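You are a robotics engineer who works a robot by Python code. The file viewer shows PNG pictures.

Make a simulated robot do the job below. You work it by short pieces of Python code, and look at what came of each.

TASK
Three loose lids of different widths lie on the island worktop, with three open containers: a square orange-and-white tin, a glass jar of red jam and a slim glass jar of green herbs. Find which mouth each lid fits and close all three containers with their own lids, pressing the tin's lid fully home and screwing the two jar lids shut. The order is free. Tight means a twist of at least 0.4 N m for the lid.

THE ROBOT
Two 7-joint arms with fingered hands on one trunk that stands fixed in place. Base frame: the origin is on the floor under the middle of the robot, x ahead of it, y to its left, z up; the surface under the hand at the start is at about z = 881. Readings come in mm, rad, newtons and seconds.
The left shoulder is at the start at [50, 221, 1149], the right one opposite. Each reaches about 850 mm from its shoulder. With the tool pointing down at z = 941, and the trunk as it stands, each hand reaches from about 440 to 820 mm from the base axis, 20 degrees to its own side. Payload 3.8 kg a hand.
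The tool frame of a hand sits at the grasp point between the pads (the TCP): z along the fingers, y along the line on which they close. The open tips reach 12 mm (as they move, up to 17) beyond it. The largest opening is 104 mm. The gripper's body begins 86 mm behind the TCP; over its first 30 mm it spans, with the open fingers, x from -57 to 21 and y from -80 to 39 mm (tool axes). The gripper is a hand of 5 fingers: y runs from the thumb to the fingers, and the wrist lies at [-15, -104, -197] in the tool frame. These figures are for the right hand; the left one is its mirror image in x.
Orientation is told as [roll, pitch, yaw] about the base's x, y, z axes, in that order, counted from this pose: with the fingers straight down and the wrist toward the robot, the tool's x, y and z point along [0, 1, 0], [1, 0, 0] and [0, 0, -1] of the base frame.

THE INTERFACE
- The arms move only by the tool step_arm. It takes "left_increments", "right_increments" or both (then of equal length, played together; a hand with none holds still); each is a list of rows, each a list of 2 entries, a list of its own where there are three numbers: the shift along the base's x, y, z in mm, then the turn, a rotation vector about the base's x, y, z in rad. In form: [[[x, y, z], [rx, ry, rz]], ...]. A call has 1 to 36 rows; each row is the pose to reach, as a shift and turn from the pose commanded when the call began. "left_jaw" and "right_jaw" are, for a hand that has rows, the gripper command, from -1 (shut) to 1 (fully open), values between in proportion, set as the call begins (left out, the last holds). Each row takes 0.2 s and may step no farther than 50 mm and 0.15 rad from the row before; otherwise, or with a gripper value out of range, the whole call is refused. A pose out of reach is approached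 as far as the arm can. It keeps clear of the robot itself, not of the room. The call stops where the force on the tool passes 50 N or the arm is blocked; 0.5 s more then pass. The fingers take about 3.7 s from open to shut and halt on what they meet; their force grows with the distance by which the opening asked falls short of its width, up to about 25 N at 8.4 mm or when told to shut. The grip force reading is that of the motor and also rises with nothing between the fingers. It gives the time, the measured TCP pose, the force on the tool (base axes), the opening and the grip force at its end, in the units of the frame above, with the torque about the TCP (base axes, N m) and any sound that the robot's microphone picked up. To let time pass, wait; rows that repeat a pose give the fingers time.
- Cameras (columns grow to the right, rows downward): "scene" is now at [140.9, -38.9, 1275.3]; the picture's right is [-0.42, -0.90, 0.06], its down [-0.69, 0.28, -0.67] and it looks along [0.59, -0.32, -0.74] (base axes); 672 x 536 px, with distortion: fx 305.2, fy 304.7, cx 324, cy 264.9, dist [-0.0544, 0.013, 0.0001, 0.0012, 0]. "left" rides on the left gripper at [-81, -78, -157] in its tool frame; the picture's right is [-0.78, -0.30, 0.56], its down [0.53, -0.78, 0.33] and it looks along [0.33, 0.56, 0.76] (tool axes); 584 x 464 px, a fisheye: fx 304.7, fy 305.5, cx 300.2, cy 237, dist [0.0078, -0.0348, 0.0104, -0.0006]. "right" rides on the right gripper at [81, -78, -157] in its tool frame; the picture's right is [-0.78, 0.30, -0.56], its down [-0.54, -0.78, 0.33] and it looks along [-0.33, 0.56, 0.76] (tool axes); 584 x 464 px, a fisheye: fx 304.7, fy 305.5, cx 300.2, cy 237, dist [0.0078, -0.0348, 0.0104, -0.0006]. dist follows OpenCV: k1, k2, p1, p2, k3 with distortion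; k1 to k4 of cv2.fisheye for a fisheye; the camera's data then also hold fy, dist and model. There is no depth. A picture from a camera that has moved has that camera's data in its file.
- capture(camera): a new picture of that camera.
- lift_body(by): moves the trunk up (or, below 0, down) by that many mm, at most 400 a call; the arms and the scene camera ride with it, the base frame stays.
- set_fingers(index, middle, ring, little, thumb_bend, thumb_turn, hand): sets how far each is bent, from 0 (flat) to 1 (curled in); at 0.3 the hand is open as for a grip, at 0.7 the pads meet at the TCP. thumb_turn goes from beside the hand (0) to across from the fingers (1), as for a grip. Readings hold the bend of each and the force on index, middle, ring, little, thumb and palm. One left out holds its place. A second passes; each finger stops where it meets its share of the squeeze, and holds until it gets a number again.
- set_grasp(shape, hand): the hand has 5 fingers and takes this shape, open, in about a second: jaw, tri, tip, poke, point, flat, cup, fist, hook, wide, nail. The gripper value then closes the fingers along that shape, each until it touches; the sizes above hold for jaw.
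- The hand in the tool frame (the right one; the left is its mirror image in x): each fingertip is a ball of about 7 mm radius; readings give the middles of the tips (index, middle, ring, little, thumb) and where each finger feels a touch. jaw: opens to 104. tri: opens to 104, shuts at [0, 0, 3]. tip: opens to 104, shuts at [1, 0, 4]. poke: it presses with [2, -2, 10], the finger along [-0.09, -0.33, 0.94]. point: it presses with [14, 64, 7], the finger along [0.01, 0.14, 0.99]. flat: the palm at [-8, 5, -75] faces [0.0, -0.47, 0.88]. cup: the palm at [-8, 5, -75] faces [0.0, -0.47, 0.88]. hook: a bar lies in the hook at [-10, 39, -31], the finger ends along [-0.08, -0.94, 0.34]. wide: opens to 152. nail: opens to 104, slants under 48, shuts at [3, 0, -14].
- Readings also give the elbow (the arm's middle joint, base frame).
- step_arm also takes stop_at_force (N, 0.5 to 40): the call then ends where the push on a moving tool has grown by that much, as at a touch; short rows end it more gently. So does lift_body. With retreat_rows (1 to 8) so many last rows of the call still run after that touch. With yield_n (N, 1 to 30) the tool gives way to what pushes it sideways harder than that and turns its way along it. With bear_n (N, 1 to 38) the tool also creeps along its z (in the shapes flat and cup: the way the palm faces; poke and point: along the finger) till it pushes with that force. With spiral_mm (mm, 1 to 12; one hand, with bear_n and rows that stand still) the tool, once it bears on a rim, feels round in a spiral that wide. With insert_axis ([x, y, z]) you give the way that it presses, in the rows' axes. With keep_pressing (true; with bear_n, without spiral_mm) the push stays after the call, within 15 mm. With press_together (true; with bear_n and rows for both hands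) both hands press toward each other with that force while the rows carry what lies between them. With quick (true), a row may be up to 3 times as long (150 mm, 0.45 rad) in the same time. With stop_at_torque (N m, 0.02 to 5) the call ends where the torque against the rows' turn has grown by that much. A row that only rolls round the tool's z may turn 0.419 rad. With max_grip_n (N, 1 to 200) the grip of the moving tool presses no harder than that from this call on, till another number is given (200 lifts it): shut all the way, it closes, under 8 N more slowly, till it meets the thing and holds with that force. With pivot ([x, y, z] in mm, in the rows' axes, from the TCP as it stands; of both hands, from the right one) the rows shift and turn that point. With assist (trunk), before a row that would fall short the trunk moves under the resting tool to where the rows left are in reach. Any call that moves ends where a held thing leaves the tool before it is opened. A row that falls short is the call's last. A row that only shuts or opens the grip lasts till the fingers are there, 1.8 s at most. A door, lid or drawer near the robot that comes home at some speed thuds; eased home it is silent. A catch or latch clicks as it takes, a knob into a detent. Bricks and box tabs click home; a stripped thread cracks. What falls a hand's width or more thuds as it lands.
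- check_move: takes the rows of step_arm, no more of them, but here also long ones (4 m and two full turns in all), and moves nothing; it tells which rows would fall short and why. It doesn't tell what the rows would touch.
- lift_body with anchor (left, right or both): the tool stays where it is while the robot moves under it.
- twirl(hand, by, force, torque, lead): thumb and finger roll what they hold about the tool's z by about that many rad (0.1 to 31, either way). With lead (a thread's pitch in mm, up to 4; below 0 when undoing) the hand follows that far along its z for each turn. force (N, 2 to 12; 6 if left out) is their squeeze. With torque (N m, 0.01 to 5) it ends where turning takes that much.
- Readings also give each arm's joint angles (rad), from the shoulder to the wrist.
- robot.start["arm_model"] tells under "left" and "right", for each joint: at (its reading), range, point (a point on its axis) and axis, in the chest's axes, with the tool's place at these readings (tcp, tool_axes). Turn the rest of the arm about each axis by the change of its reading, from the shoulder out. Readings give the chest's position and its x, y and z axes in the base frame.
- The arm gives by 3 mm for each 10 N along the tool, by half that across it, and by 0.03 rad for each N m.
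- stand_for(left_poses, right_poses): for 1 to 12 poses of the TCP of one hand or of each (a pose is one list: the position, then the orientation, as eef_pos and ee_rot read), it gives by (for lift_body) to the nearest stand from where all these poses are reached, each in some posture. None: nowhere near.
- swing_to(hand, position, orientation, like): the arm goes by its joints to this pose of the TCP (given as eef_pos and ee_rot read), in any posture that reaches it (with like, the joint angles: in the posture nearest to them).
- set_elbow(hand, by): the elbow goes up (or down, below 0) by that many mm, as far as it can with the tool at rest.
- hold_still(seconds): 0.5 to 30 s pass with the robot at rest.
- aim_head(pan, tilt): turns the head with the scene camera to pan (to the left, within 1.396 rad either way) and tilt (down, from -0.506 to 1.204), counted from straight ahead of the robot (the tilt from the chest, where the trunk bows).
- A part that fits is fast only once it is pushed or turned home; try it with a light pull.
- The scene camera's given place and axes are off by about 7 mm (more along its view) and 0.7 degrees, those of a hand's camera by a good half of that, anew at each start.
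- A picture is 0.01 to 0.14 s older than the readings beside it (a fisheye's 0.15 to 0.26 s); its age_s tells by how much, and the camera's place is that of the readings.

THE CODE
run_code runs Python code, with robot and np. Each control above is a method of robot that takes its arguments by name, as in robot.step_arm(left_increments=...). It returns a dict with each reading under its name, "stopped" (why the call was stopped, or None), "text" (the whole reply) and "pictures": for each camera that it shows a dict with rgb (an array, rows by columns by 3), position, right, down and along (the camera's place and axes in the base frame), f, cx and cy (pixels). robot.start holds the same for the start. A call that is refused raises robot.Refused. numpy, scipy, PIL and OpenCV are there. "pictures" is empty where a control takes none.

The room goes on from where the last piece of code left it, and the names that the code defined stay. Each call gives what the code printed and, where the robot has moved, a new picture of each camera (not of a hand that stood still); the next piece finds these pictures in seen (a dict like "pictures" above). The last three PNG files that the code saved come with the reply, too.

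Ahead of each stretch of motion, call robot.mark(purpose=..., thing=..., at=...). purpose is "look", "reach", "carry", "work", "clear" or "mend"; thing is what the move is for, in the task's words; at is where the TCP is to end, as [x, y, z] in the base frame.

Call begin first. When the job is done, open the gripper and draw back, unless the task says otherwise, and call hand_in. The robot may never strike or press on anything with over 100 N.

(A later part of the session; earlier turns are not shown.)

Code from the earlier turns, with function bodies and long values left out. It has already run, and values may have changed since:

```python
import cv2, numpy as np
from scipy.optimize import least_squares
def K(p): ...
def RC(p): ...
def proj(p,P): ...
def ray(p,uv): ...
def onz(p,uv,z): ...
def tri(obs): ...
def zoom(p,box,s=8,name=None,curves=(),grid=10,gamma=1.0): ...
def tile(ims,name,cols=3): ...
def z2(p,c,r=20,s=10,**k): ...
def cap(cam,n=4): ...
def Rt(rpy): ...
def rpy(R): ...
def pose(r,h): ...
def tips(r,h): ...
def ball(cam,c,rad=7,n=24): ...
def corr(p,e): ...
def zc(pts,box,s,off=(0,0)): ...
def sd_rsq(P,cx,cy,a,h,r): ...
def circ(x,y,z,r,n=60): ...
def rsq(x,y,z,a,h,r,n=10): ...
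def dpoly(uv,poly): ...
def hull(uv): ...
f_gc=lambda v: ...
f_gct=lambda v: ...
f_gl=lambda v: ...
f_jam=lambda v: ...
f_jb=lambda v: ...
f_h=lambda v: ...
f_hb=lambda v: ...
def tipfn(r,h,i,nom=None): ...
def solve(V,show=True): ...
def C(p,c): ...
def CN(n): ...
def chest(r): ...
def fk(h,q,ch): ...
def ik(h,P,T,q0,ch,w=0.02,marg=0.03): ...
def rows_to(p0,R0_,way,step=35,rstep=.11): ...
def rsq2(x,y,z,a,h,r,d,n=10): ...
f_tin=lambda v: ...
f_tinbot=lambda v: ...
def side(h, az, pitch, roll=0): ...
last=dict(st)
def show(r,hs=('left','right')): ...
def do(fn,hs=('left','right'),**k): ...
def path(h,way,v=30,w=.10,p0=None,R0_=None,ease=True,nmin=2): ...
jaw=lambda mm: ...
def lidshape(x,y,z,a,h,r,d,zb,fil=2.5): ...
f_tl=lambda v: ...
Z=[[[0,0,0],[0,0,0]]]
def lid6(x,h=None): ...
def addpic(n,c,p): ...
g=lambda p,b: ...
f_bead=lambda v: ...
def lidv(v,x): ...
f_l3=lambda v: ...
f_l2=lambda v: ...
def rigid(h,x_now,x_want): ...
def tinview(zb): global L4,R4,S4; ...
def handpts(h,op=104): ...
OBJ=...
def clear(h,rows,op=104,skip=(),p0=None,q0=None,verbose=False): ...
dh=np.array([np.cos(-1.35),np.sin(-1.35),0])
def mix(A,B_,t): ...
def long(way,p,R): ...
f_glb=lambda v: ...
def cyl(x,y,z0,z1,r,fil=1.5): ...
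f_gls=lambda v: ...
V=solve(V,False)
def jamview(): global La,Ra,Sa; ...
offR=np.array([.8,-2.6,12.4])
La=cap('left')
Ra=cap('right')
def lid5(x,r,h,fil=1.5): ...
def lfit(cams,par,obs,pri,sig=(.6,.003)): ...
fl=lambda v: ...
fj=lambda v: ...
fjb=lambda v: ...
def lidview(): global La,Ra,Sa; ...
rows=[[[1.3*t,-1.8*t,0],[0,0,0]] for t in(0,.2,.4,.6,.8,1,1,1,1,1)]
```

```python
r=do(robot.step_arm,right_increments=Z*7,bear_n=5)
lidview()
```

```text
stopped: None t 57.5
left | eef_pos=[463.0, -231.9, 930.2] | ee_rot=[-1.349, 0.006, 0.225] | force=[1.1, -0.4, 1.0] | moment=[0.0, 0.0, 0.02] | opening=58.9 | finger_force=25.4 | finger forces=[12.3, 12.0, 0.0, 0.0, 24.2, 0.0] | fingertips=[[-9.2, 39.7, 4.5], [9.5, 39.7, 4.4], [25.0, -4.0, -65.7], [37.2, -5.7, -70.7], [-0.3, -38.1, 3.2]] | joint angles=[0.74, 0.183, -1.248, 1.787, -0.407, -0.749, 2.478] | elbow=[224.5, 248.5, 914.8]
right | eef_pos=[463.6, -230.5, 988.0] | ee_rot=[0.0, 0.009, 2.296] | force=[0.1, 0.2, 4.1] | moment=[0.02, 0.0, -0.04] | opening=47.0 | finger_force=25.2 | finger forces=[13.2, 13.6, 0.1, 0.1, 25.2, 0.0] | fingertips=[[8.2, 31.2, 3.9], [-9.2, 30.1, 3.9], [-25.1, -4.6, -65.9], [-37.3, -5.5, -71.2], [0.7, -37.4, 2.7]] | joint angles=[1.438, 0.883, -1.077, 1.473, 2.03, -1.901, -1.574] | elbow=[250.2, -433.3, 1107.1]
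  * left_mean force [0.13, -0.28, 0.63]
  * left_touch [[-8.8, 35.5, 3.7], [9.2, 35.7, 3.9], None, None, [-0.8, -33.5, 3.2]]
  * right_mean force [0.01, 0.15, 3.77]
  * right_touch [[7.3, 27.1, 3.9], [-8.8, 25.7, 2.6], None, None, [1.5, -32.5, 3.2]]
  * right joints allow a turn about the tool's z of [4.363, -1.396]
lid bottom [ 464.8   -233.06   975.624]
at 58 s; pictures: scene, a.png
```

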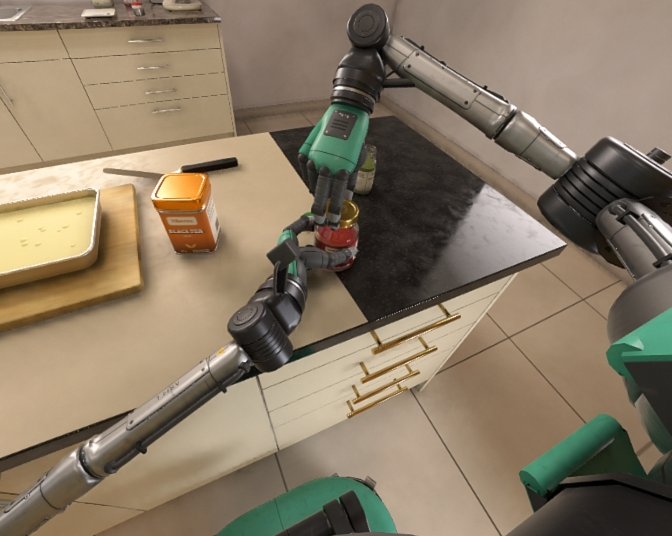

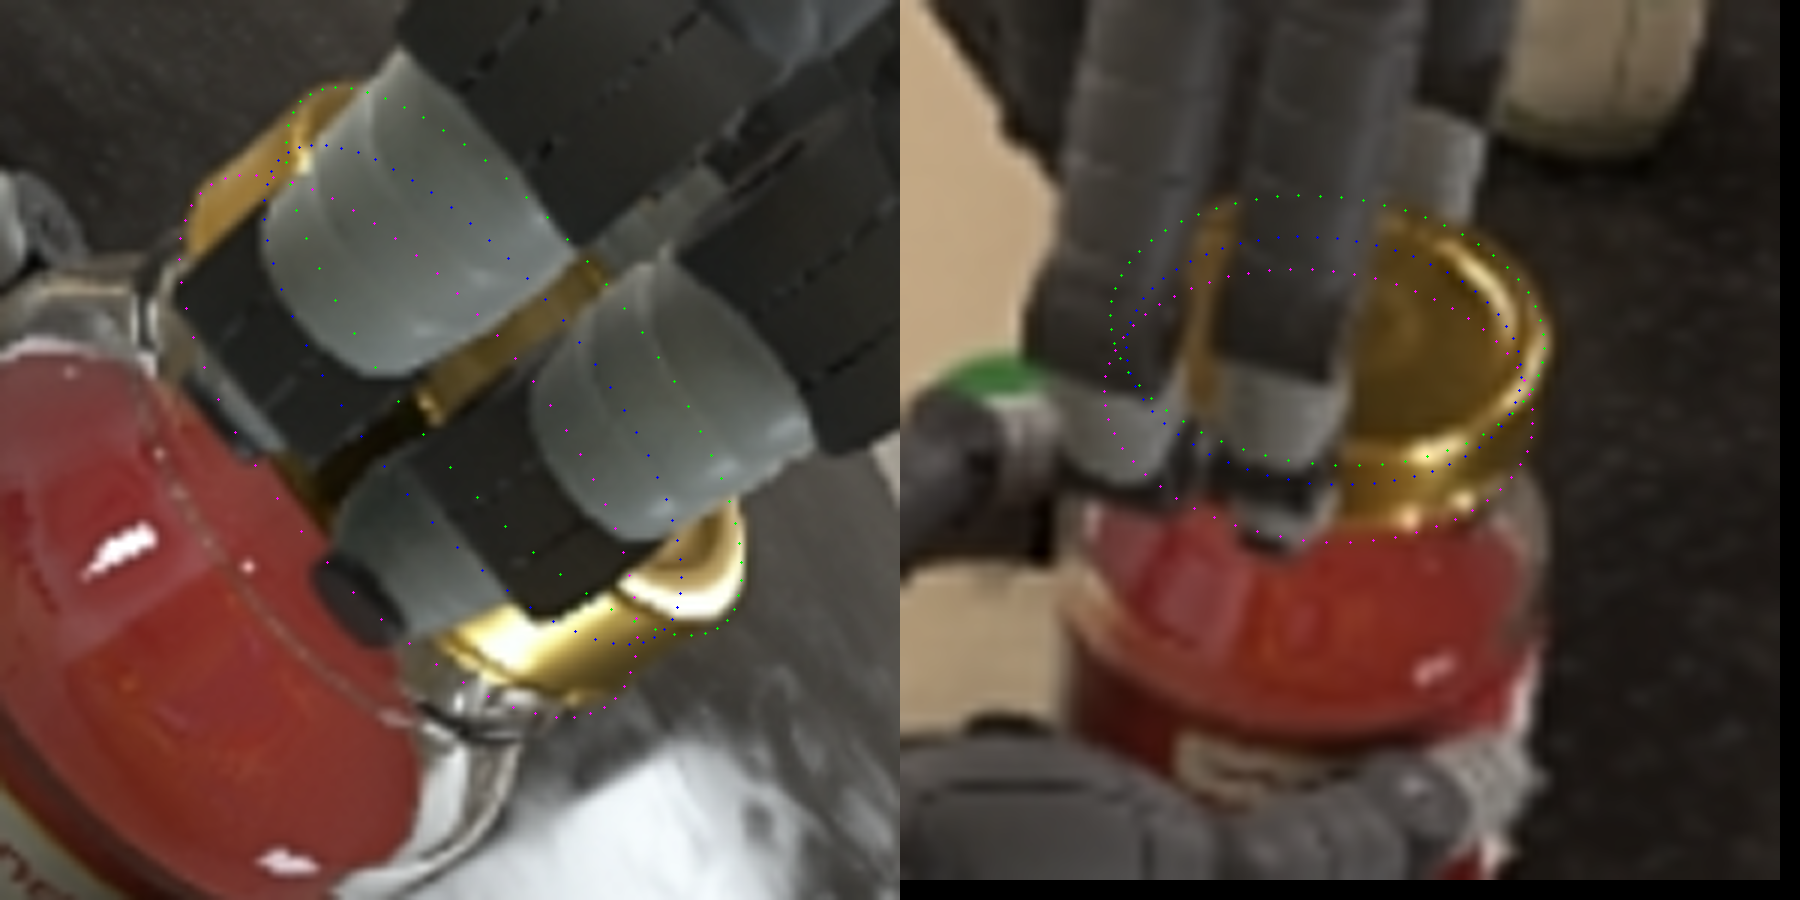

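```python
def screw(ang,step=.125,torque=.55,bear=4,off=None,h='right'):
    p,R=pose(last,h); n=int(np.ceil(ang/step))
    rows=[[[0,0,0],[0,0,-ang*i/n]] for i in range(1,n+1)]
    return do(robot.step_arm,**{h+'_increments':rows},pivot=(R@(offR if off is None else off)).tolist(),bear_n=bear,stop_at_torque=torque)
r=screw(3.4)
lidview()
```

```text
stopped: None t 63.6
left | eef_pos=[463.0, -231.9, 930.1] | ee_rot=[-1.351, 0.006, 0.22] | force=[0.6, 0.5, -0.5] | moment=[0.03, -0.04, -0.05] | opening=58.9 | finger_force=24.7 | finger forces=[12.6, 12.4, 0.0, 0.1, 23.8, 0.1] | fingertips=[[-9.2, 39.7, 4.5], [9.5, 39.7, 4.4], [25.0, -4.0, -65.7], [37.2, -5.7, -70.7], [-0.3, -38.1, 3.2]] | joint angles=[0.742, 0.185, -1.248, 1.787, -0.405, -0.745, 2.477] | elbow=[224.5, 248.5, 914.8]
right | eef_pos=[464.9, -234.6, 985.2] | ee_rot=[0.01, 0.014, -1.101] | force=[-1.0, 0.7, 3.9] | moment=[0.02, -0.01, 0.09] | opening=47.0 | finger_force=24.7 | finger forces=[12.3, 13.0, 0.0, 0.0, 25.4, 0.0] | fingertips=[[8.1, 30.3, 3.7], [-8.5, 30.0, 2.8], [-25.1, -4.6, -65.9], [-37.3, -5.5, -71.2], [-0.9, -37.8, 3.0]] | joint angles=[1.71, 0.942, -1.463, 2.098, 1.087, -2.03, 2.108] | elbow=[245.2, -442.0, 1149.3]
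  * left_touch [[-8.7, 35.8, 4.0], [9.0, 36.5, 3.7], None, None, [-0.2, -33.2, 3.7]]
  * right_touch [[7.3, 26.2, 4.1], [-7.7, 25.8, 3.3], None, None, [1.2, -32.9, 3.1]]
  * right joints allow a turn about the tool's z of [1.047, -4.887]
lid bottom [ 464.468 -231.709  972.846]
at 64 s; pictures: scene, right, a.png
```

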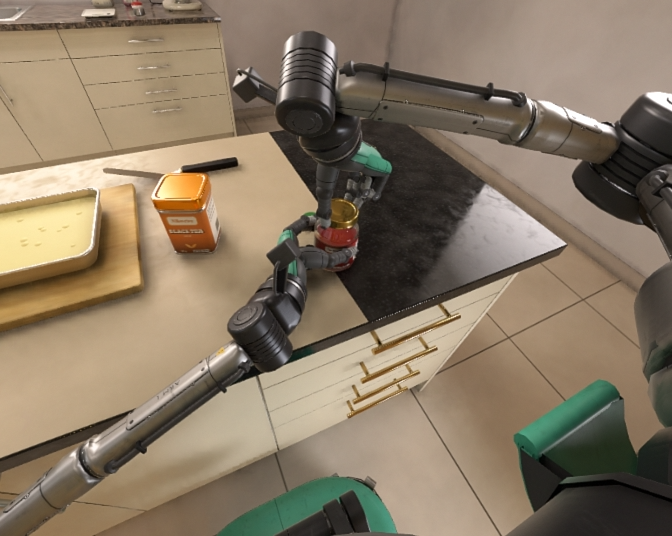

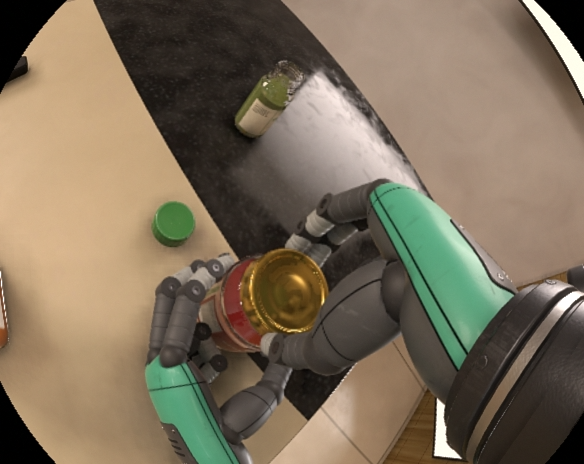

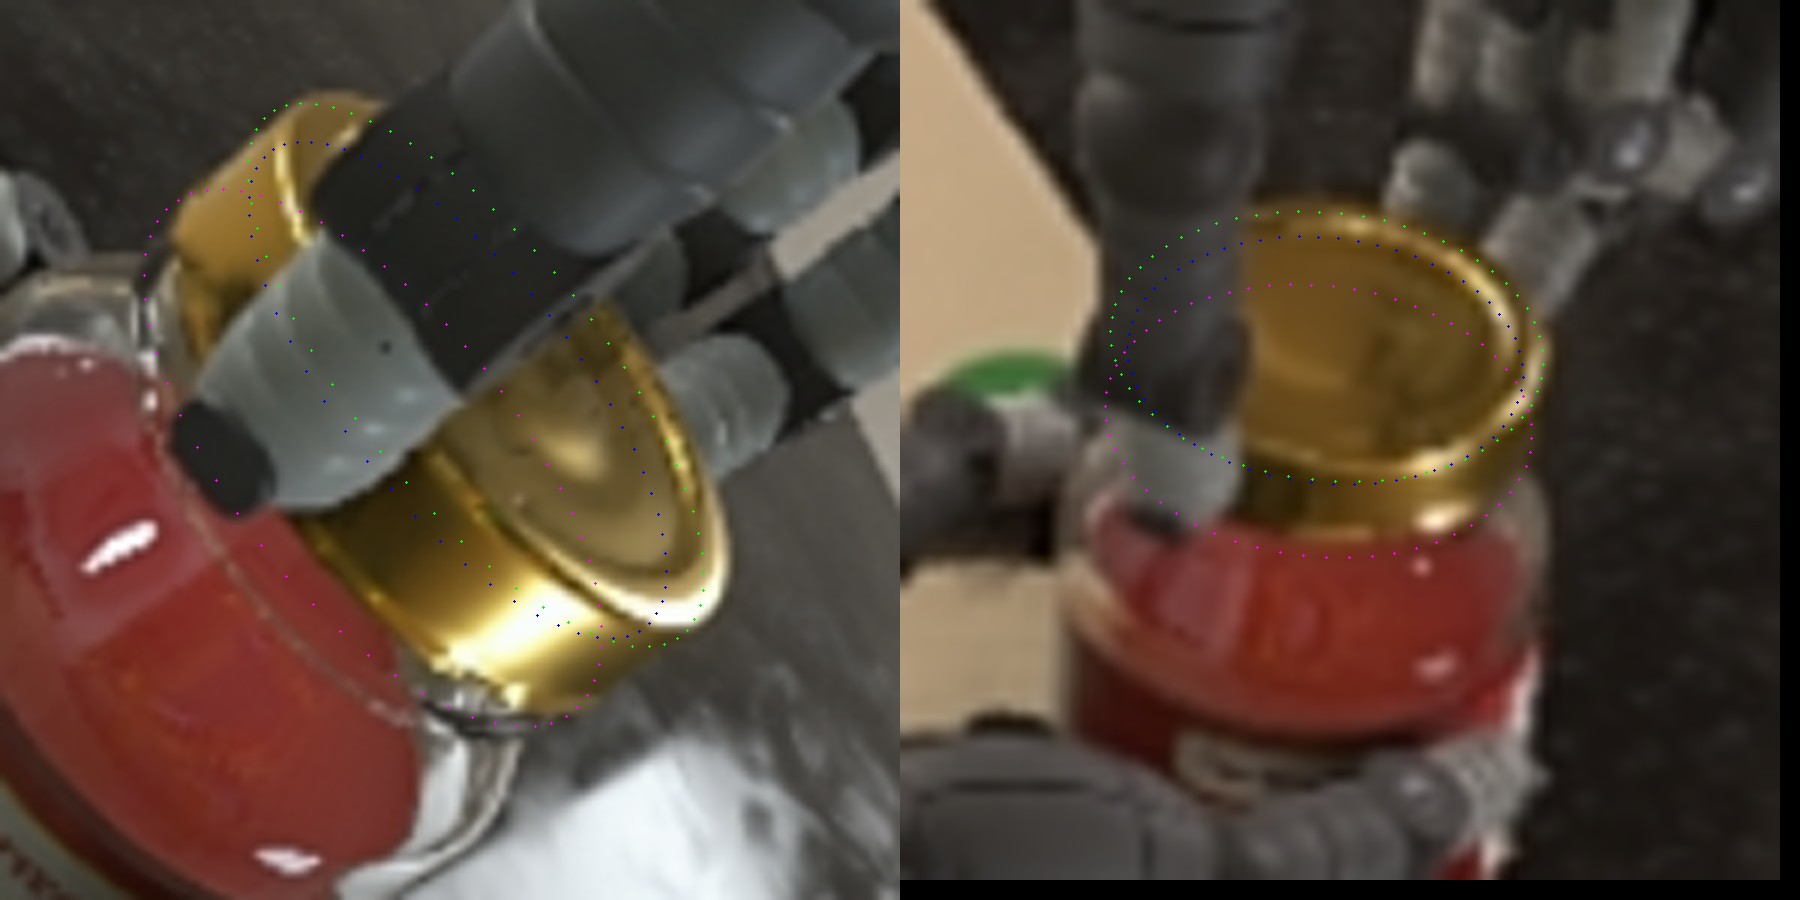

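```python
R6=Ra; r6=dict(last)
def rewind(ang,op,off,step=.25,up=2.):
    p,R=pose(last,'right'); n=int(np.ceil(ang/step))
    rows=Z+[[[0,0,up],[0,0,ang*(i/n-.4*np.sin(2*np.pi*i/n)/(2*np.pi))]] for i in range(1,n+1)]
    return do(robot.step_arm,right_increments=rows,pivot=(R@off).tolist(),right_jaw=jaw(op))
r=rewind(2.5,76,offR,up=2.5)
```

```text
Traceback (most recent call last):
  File "code37", line 7, in <module>
    r=rewind(2.5,76,offR,up=2.5)
  File "code37", line 6, in rewind
    return do(robot.step_arm,right_increments=rows,pivot=(R@off).tolist(),right_jaw=jaw(op))
  File "code8", line 11, in do
    r=fn(**k); last.update(r); show(r,hs); return r
Refused: row 2 steps farther than a row can; nothing moved
at 64 s; pictures: scene
```

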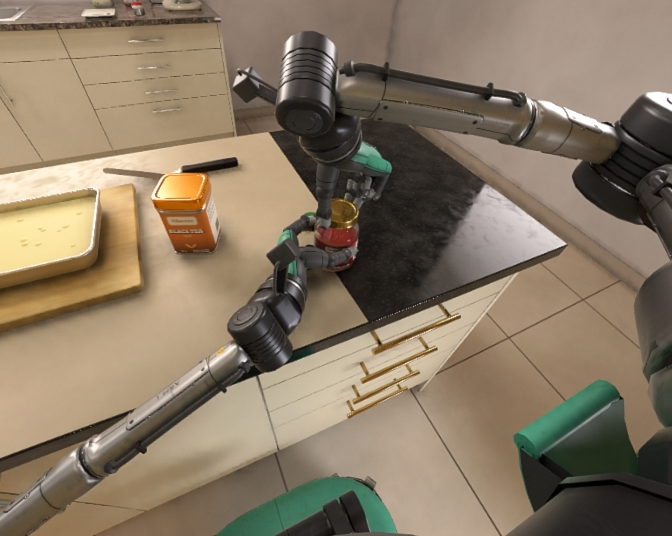

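```python
def rewind(ang,op,off,step=.145,up=2.):
    p,R=pose(last,'right'); n=int(np.ceil(ang/step))
    rows=Z+[[[0,0,up],[0,0,ang*i/n]] for i in range(1,n+1)]
    return do(robot.step_arm,right_increments=rows,pivot=(R@off).tolist(),right_jaw=jaw(op))
r=rewind(2.5,76,offR,up=2.5)
lidview()
```

```text
stopped: None t 69.8
left | eef_pos=[463.2, -232.0, 930.1] | ee_rot=[-1.35, 0.007, 0.223] | force=[0.4, 0.7, 0.3] | moment=[-0.04, 0.01, 0.0] | opening=58.4 | finger_force=24.9 | finger forces=[13.3, 12.1, 0.0, 0.0, 24.8, 0.0] | fingertips=[[-9.2, 39.7, 4.5], [9.5, 39.7, 4.4], [25.0, -4.0, -65.7], [37.2, -5.7, -70.7], [-0.3, -38.1, 3.2]] | joint angles=[0.74, 0.185, -1.248, 1.787, -0.407, -0.747, 2.478] | elbow=[224.2, 248.1, 916.3]
right | eef_pos=[464.7, -231.0, 988.3] | ee_rot=[0.001, 0.007, 1.4] | force=[0.5, -0.5, 0.0] | moment=[-0.01, 0.02, 0.01] | opening=75.1 | finger_force=0.0 | finger forces=[0.0, 0.0, 0.1, 0.0, 0.0, 0.0] | fingertips=[[8.4, 44.1, 4.4], [-9.1, 43.9, 3.7], [-24.6, -6.8, -56.1], [-36.8, -7.7, -62.2], [-0.7, -46.7, 2.7]] | joint angles=[1.639, 1.236, -1.388, 1.813, 2.054, -1.26, -0.871] | elbow=[170.0, -485.2, 1146.8]
  * left_touch [[-8.8, 35.9, 4.1], [8.8, 36.6, 3.9], None, None, [-0.1, -32.8, 2.8]]
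  * right joints allow a turn about the tool's z of [3.491, -2.269]
lid bottom [ 463.443 -233.51   975.919]
at 70 s; pictures: scene, right, a.png
```

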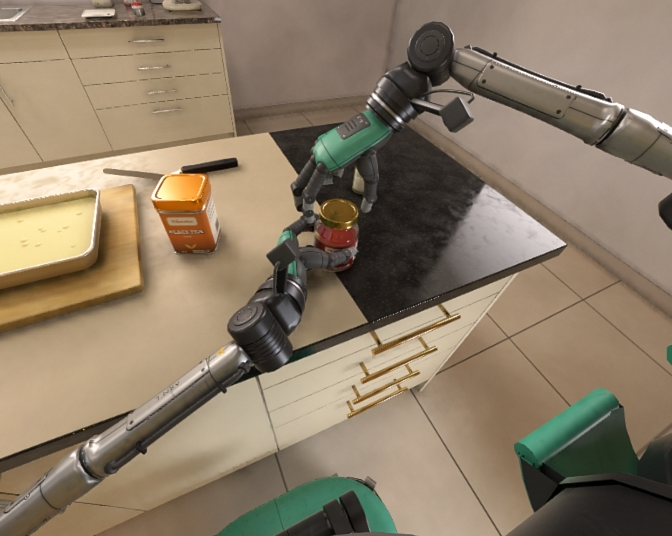

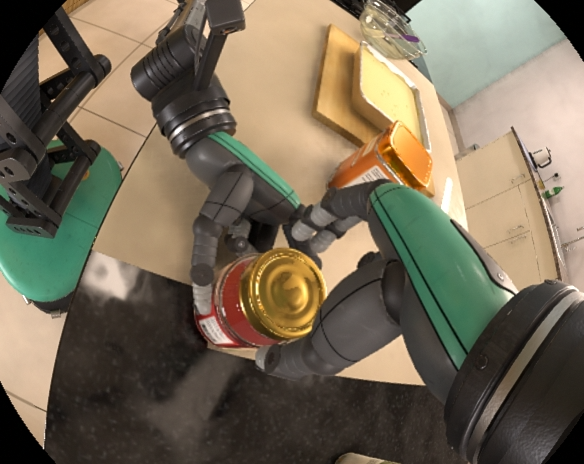

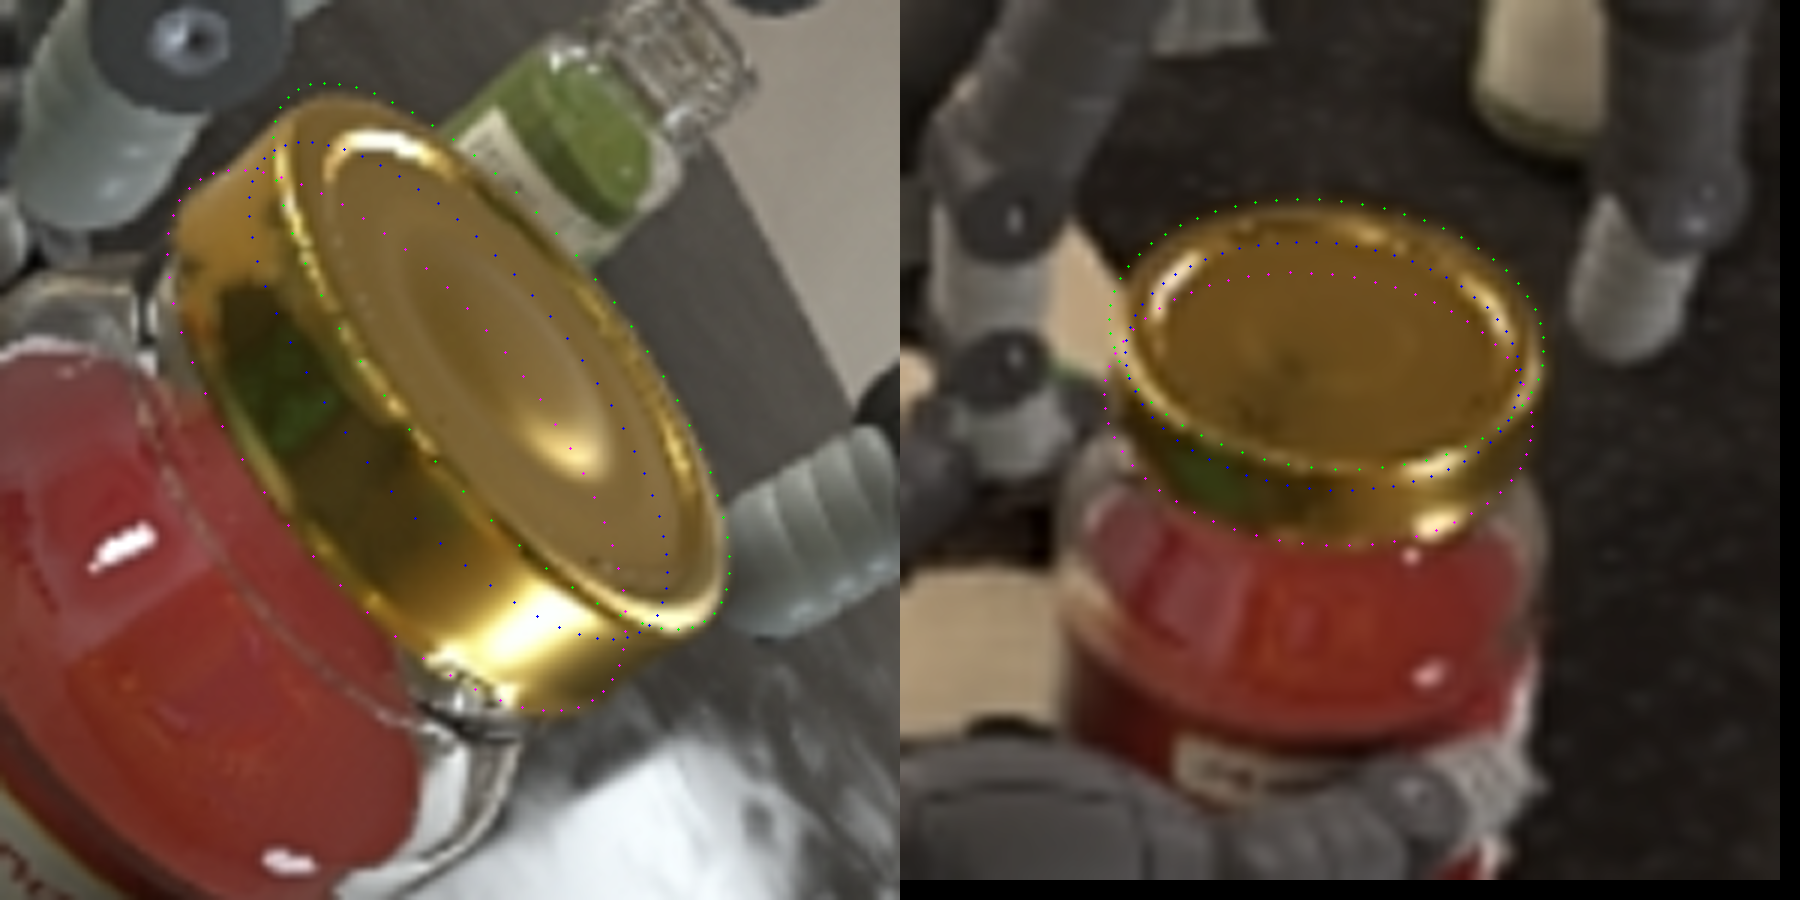

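```python
L7=La
r=do(robot.step_arm,('right',),right_increments=[[[0,.4,-2.5],[0,0,0]]]*7,right_jaw=-1)
def centre(r,rad,h='right'):
    t=[np.array(x)[:2] for x in r[h+'_touch'] if x is not None]
    return least_squares(lambda c:[np.linalg.norm(x-c)-rad for x in t]+[c[0]*.3],[0,0]).x
c2=centre(r,30); print(c2)
if r['right_finger_force']>20:
    off2=np.r_[c2,10]
    r=screw(2.6,step=.08,torque=.55,bear=3,off=off2)
lidview()
```

```text
stopped: None t 71.7
right | eef_pos=[464.4, -230.5, 985.6] | ee_rot=[0.003, 0.008, 1.397] | force=[0.2, -0.7, -0.6] | moment=[0.0, 0.01, 0.0] | opening=48.2 | finger_force=25.2 | finger forces=[11.2, 10.7, 0.0, 0.0, 23.9, 0.0] | fingertips=[[9.3, 31.4, 5.1], [-9.7, 31.0, 4.5], [-25.0, -7.1, -61.6], [-35.8, -7.0, -67.2], [0.1, -36.7, 2.6]] | joint angles=[1.634, 1.236, -1.389, 1.817, 2.049, -1.253, -0.867] | elbow=[172.9, -487.3, 1146.2]
  * left_mean force [0.43, 0.47, 0.8]
  * left_touch [[-9.0, 36.0, 4.8], [8.9, 35.7, 3.3], None, None, [-0.8, -33.3, 2.7]]
  * right_mean force [0.05, -0.46, 0.01]
  * right_touch [[7.5, 27.3, 3.5], [-8.4, 26.6, 3.3], None, None, [-0.2, -32.6, 3.3]]
  * right joints allow a turn about the tool's z of [3.491, -2.269]
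[ 0.412 -2.187]
stopped: stopped in row 18 (right hand): the torque grew by the amount asked; the commanded pose is now the measured one t 76.5
left | eef_pos=[461.9, -232.1, 930.1] | ee_rot=[-1.351, 0.009, 0.194] | force=[1.1, 3.0, 0.7] | moment=[-0.02, 0.03, -0.52] | opening=58.4 | finger_force=25.3 | finger forces=[13.2, 12.8, 0.0, 0.0, 24.5, 0.0] | fingertips=[[-9.2, 39.7, 4.5], [9.5, 39.7, 4.4], [25.0, -4.0, -65.7], [37.2, -5.7, -70.7], [-0.3, -38.1, 3.2]] | joint angles=[0.756, 0.201, -1.251, 1.789, -0.372, -0.714, 2.468] | elbow=[225.1, 253.9, 918.6]
right | eef_pos=[466.1, -231.8, 983.3] | ee_rot=[0.01, 0.008, 0.108] | force=[-0.2, -2.3, 0.6] | moment=[0.01, 0.01, 0.53] | opening=46.5 | finger_force=24.4 | finger forces=[13.5, 9.9, 0.0, 0.1, 26.2, 0.1] | fingertips=[[9.3, 31.4, 5.1], [-7.7, 30.4, 3.7], [-25.0, -4.1, -66.0], [-37.2, -5.1, -70.2], [-1.2, -37.0, 3.2]] | joint angles=[1.63, 1.351, -1.384, 2.26, 1.161, -1.223, 0.866] | elbow=[142.1, -500.0, 1151.0]
  * left_touch [[-8.7, 36.8, 4.7], [9.9, 35.1, 4.1], None, None, [-0.1, -33.2, 3.5]]
  * right_touch [[9.0, 26.9, 3.6], [-6.3, 27.2, 4.6], None, None, [-1.0, -33.0, 1.8]]
  * right joints allow a turn about the tool's z of [2.443, -3.665]
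  * stopped in row 18 (right hand) the torque grew by the amount asked; the commanded pose is now the measured one
lid bottom [ 463.317 -231.172  970.93 ]
at 76 s; pictures: scene, right, a.png
```

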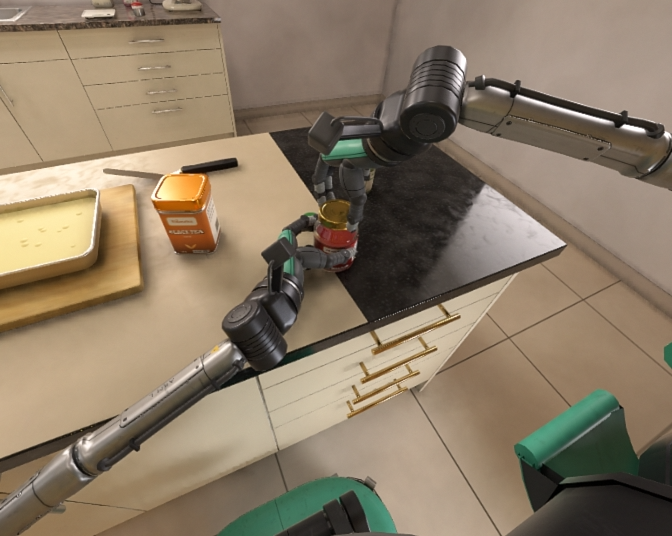

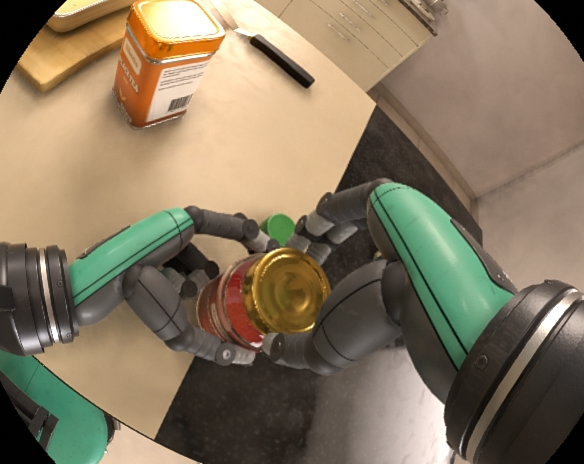

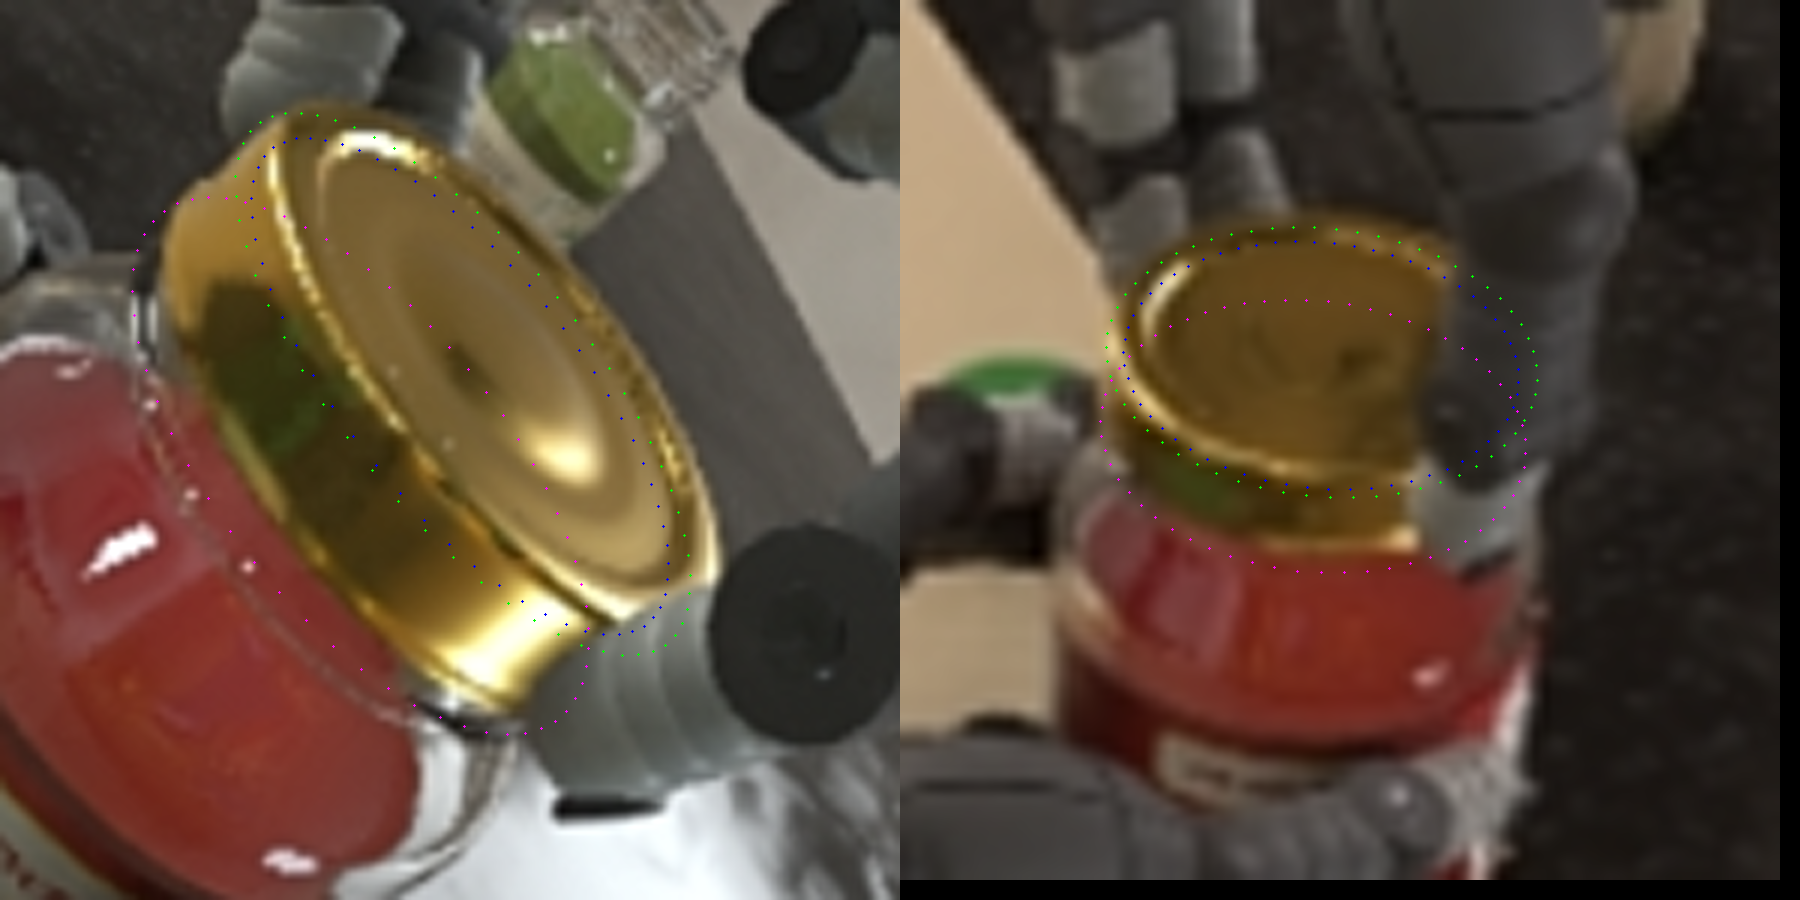

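```python
robot.mark(purpose='clear',thing="the jam jar and its lid",at=[466,-232,1020])
rr=Z*6+[[[0,0,z],[0,0,0]] for z in(10,24,36)]
rl=Z*6+[[(-dh*s).tolist(),[0,0,0]] for s in(10,28,50)]
r=do(robot.step_arm,left_increments=rl,right_increments=rr,left_jaw=jaw(94),right_jaw=jaw(76))
SPOT=np.array([445,-100,930.])
pr,Rr=pose(last,'right'); y0=last['right_ee_rot'][2]
way=[([632,-383,1020],.1),([632,-383,975],.1),([632,-383,1120],.1),([445,-100,1120],.1),([445,-100,975],.1),([445,-100,1030],.1),([560,-229,1030],1.3),([560,-229,896],1.3),([560,-229,1030],1.3),([445,-100,1030],2.4)]+[([445,-100,990],y) for y in np.arange(2.4,-1.3,-.3)]
print(robot.check_move(right_increments=[[(np.array(a)-pr).tolist(),[0,0,y-y0]] for a,y in way])['text'])
```

```text
stopped: None t 79.7
left | eef_pos=[449.8, -183.2, 929.6] | ee_rot=[-1.35, 0.007, 0.209] | force=[0.4, -0.4, 0.7] | moment=[-0.04, 0.0, 0.0] | opening=95.0 | finger_force=0.0 | finger forces=[0.0, 0.0, 0.0, 0.1, 0.0, 0.1] | fingertips=[[-8.6, 54.1, 3.6], [7.1, 55.0, 4.0], [25.7, -6.6, -55.3], [35.5, -7.6, -62.0], [0.1, -55.3, 3.2]] | joint angles=[0.709, 0.36, -1.236, 1.953, -0.372, -0.728, 2.478] | elbow=[211.9, 299.3, 915.1]
right | eef_pos=[465.0, -230.3, 1020.2] | ee_rot=[0.009, 0.008, 0.093] | force=[-0.8, 0.2, -0.3] | moment=[-0.03, -0.01, 0.0] | opening=74.4 | finger_force=0.2 | finger forces=[0.1, 0.0, 0.0, 0.0, 0.0, 0.0] | fingertips=[[8.4, 45.1, 4.1], [-8.6, 43.5, 4.1], [-25.3, -6.7, -56.4], [-36.3, -8.3, -61.8], [0.3, -46.2, 3.4]] | joint angles=[1.686, 1.33, -1.326, 2.243, 1.239, -1.309, 0.857] | elbow=[146.6, -498.4, 1154.5]
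  * left joints allow a turn about the tool's z of [0.524, -2.269]
  * right joints allow a turn about the tool's z of [2.443, -3.491]
every row is in reach
right fingertips at the last pose, as now bent (base frame): [[471.0, -140.0, 986.0], [455.0, -145.0, 986.0], [420.0, -105.0, 1046.0], [409.0, -108.0, 1052.0], [429.0, -59.0, 987.0]]
at 80 s; pictures: scene, right, left
```

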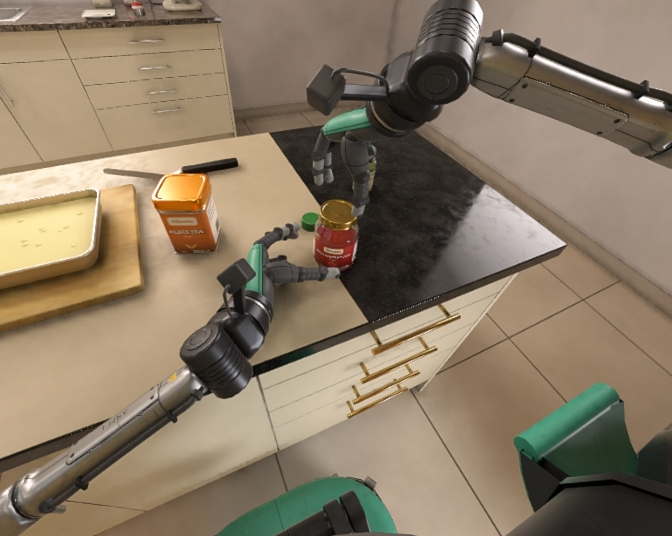

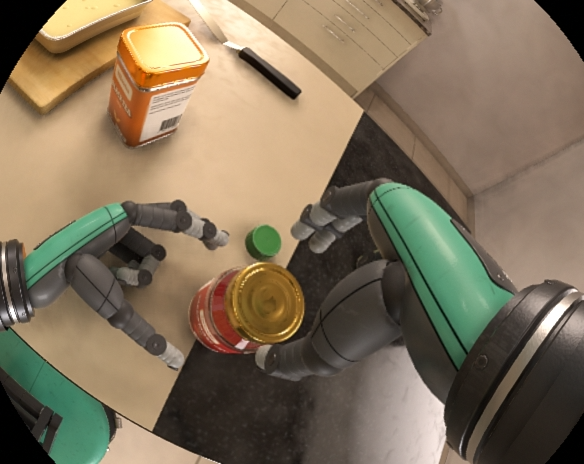

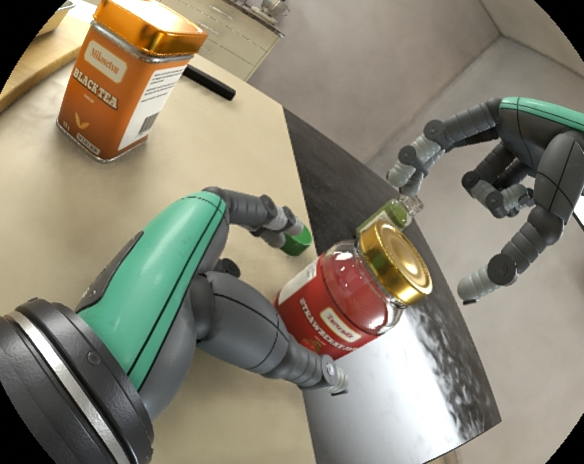

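```python
HERB=np.array([632.6,-382.9]); SPOT=np.array([445,-100,928.]); TL2=side('left',-1.45,.22)
OBJ.pop('gl',None); OBJ['jam']=(463.5,-232,36.5,989)
robot.mark(purpose='reach',thing="the jar of green herbs",at=[633,-383,975])
rr=path('right',[([610,-363,1018],[0,0,.1]),([HERB[0],HERB[1],1003],[0,0,.1])],v=22)
rl=path('left',[(SPOT,TL2)],nmin=len(rr))
clear('left',rl,op=95);clear('right',rr,op=74); print(robot.check_move(left_increments=rl,right_increments=rr)['text'])
r=do(robot.step_arm,left_increments=rl,right_increments=rr,left_jaw=jaw(80),right_jaw=jaw(54))
R8=cap('right'); L8=cap('left'); S8=cap('scene')
cv=[f_h(V),f_hb(V),f_gc(V)]
def around(cam,P,r,s,cv,**k):
    u=proj(cam,P)[0].astype(int); b=(max(0,u[0]-r),max(0,u[1]-r),u[0]+r,u[1]+r); print(b,s); return zoom(cam,b,s,curves=cv,grid=0,**k)
tile([around(C(R8,'right'),[632,-383,945],62,7,cv,gamma=.7),around(C(R6,'right'),[632,-383,935],48,9,cv,gamma=.7),around(C(R6,'right'),[560,-229,890],30,14,cv)],'a.png',2)
```

```text
left 11 {'table': (1, 10), 'tin': (39, 10), 'jam': (28, 0), 'gc': (58, 0), 'herb': (216, 0), 'pan': (127, 10)} q [ 0.714  0.685 -1.193  2.106 -0.264 -0.511  2.504] elbow [190.289 385.381 951.074]
right 11 {'table': (109, 10), 'tin': (165, 0), 'jam': (20, 1), 'gc': (109, 1), 'herb': (17, 10), 'pan': (340, 0)} q [ 1.649  1.085 -1.338  1.36   1.394 -1.104  0.184] elbow [ 210.209 -465.01  1146.77 ]
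every row is in reach
left fingertips at the last pose, as now bent (base frame): [[500.0, -100.0, 937.0], [501.0, -96.0, 920.0], [432.0, -43.0, 917.0], [430.0, -34.0, 907.0], [391.0, -110.0, 928.0]]
right fingertips at the last pose, as now bent (base frame): [[677.0, -371.0, 999.0], [678.0, -388.0, 999.0], [629.0, -410.0, 1059.0], [629.0, -421.0, 1065.0], [588.0, -389.0, 1000.0]]
stopped: None t 82.4
left | eef_pos=[446.4, -100.5, 927.8] | ee_rot=[-1.351, 0.006, 0.126] | force=[-0.7, -0.1, -0.4] | moment=[0.01, 0.0, -0.02] | opening=82.3 | finger_force=0.1 | finger forces=[0.0, 0.1, 0.1, 0.1, 0.1, 0.1] | fingertips=[[-9.1, 47.2, 3.9], [9.3, 46.9, 3.8], [25.7, -6.6, -55.3], [35.5, -7.6, -62.0], [-0.1, -48.0, 3.6]] | joint angles=[0.707, 0.681, -1.185, 2.11, -0.253, -0.522, 2.494] | elbow=[191.1, 384.4, 949.3]
right | eef_pos=[633.6, -385.8, 1002.7] | ee_rot=[0.003, 0.0, 0.104] | force=[-0.1, 0.1, -0.5] | moment=[-0.01, 0.0, 0.0] | opening=53.9 | finger_force=0.0 | finger forces=[0.1, 0.0, 0.0, 0.0, 0.0, 0.1] | fingertips=[[9.4, 34.2, 3.6], [-9.0, 33.3, 4.8], [-24.9, -6.8, -55.7], [-36.3, -8.3, -61.8], [0.4, -34.9, 2.6]] | joint angles=[1.649, 1.087, -1.339, 1.358, 1.401, -1.103, 0.176] | elbow=[213.5, -467.6, 1146.8]
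  * left joints allow a turn about the tool's z of [5.76, -2.094]
  * right joints allow a turn about the tool's z of [2.094, -1.047]
(np.int64(189), np.int64(242), np.int64(313), np.int64(366)) 7
(np.int64(220), np.int64(50), np.int64(316), np.int64(146)) 9
(np.int64(141), np.int64(194), np.int64(201), np.int64(254)) 14
at 82 s; pictures: scene, right, left, a.png
```

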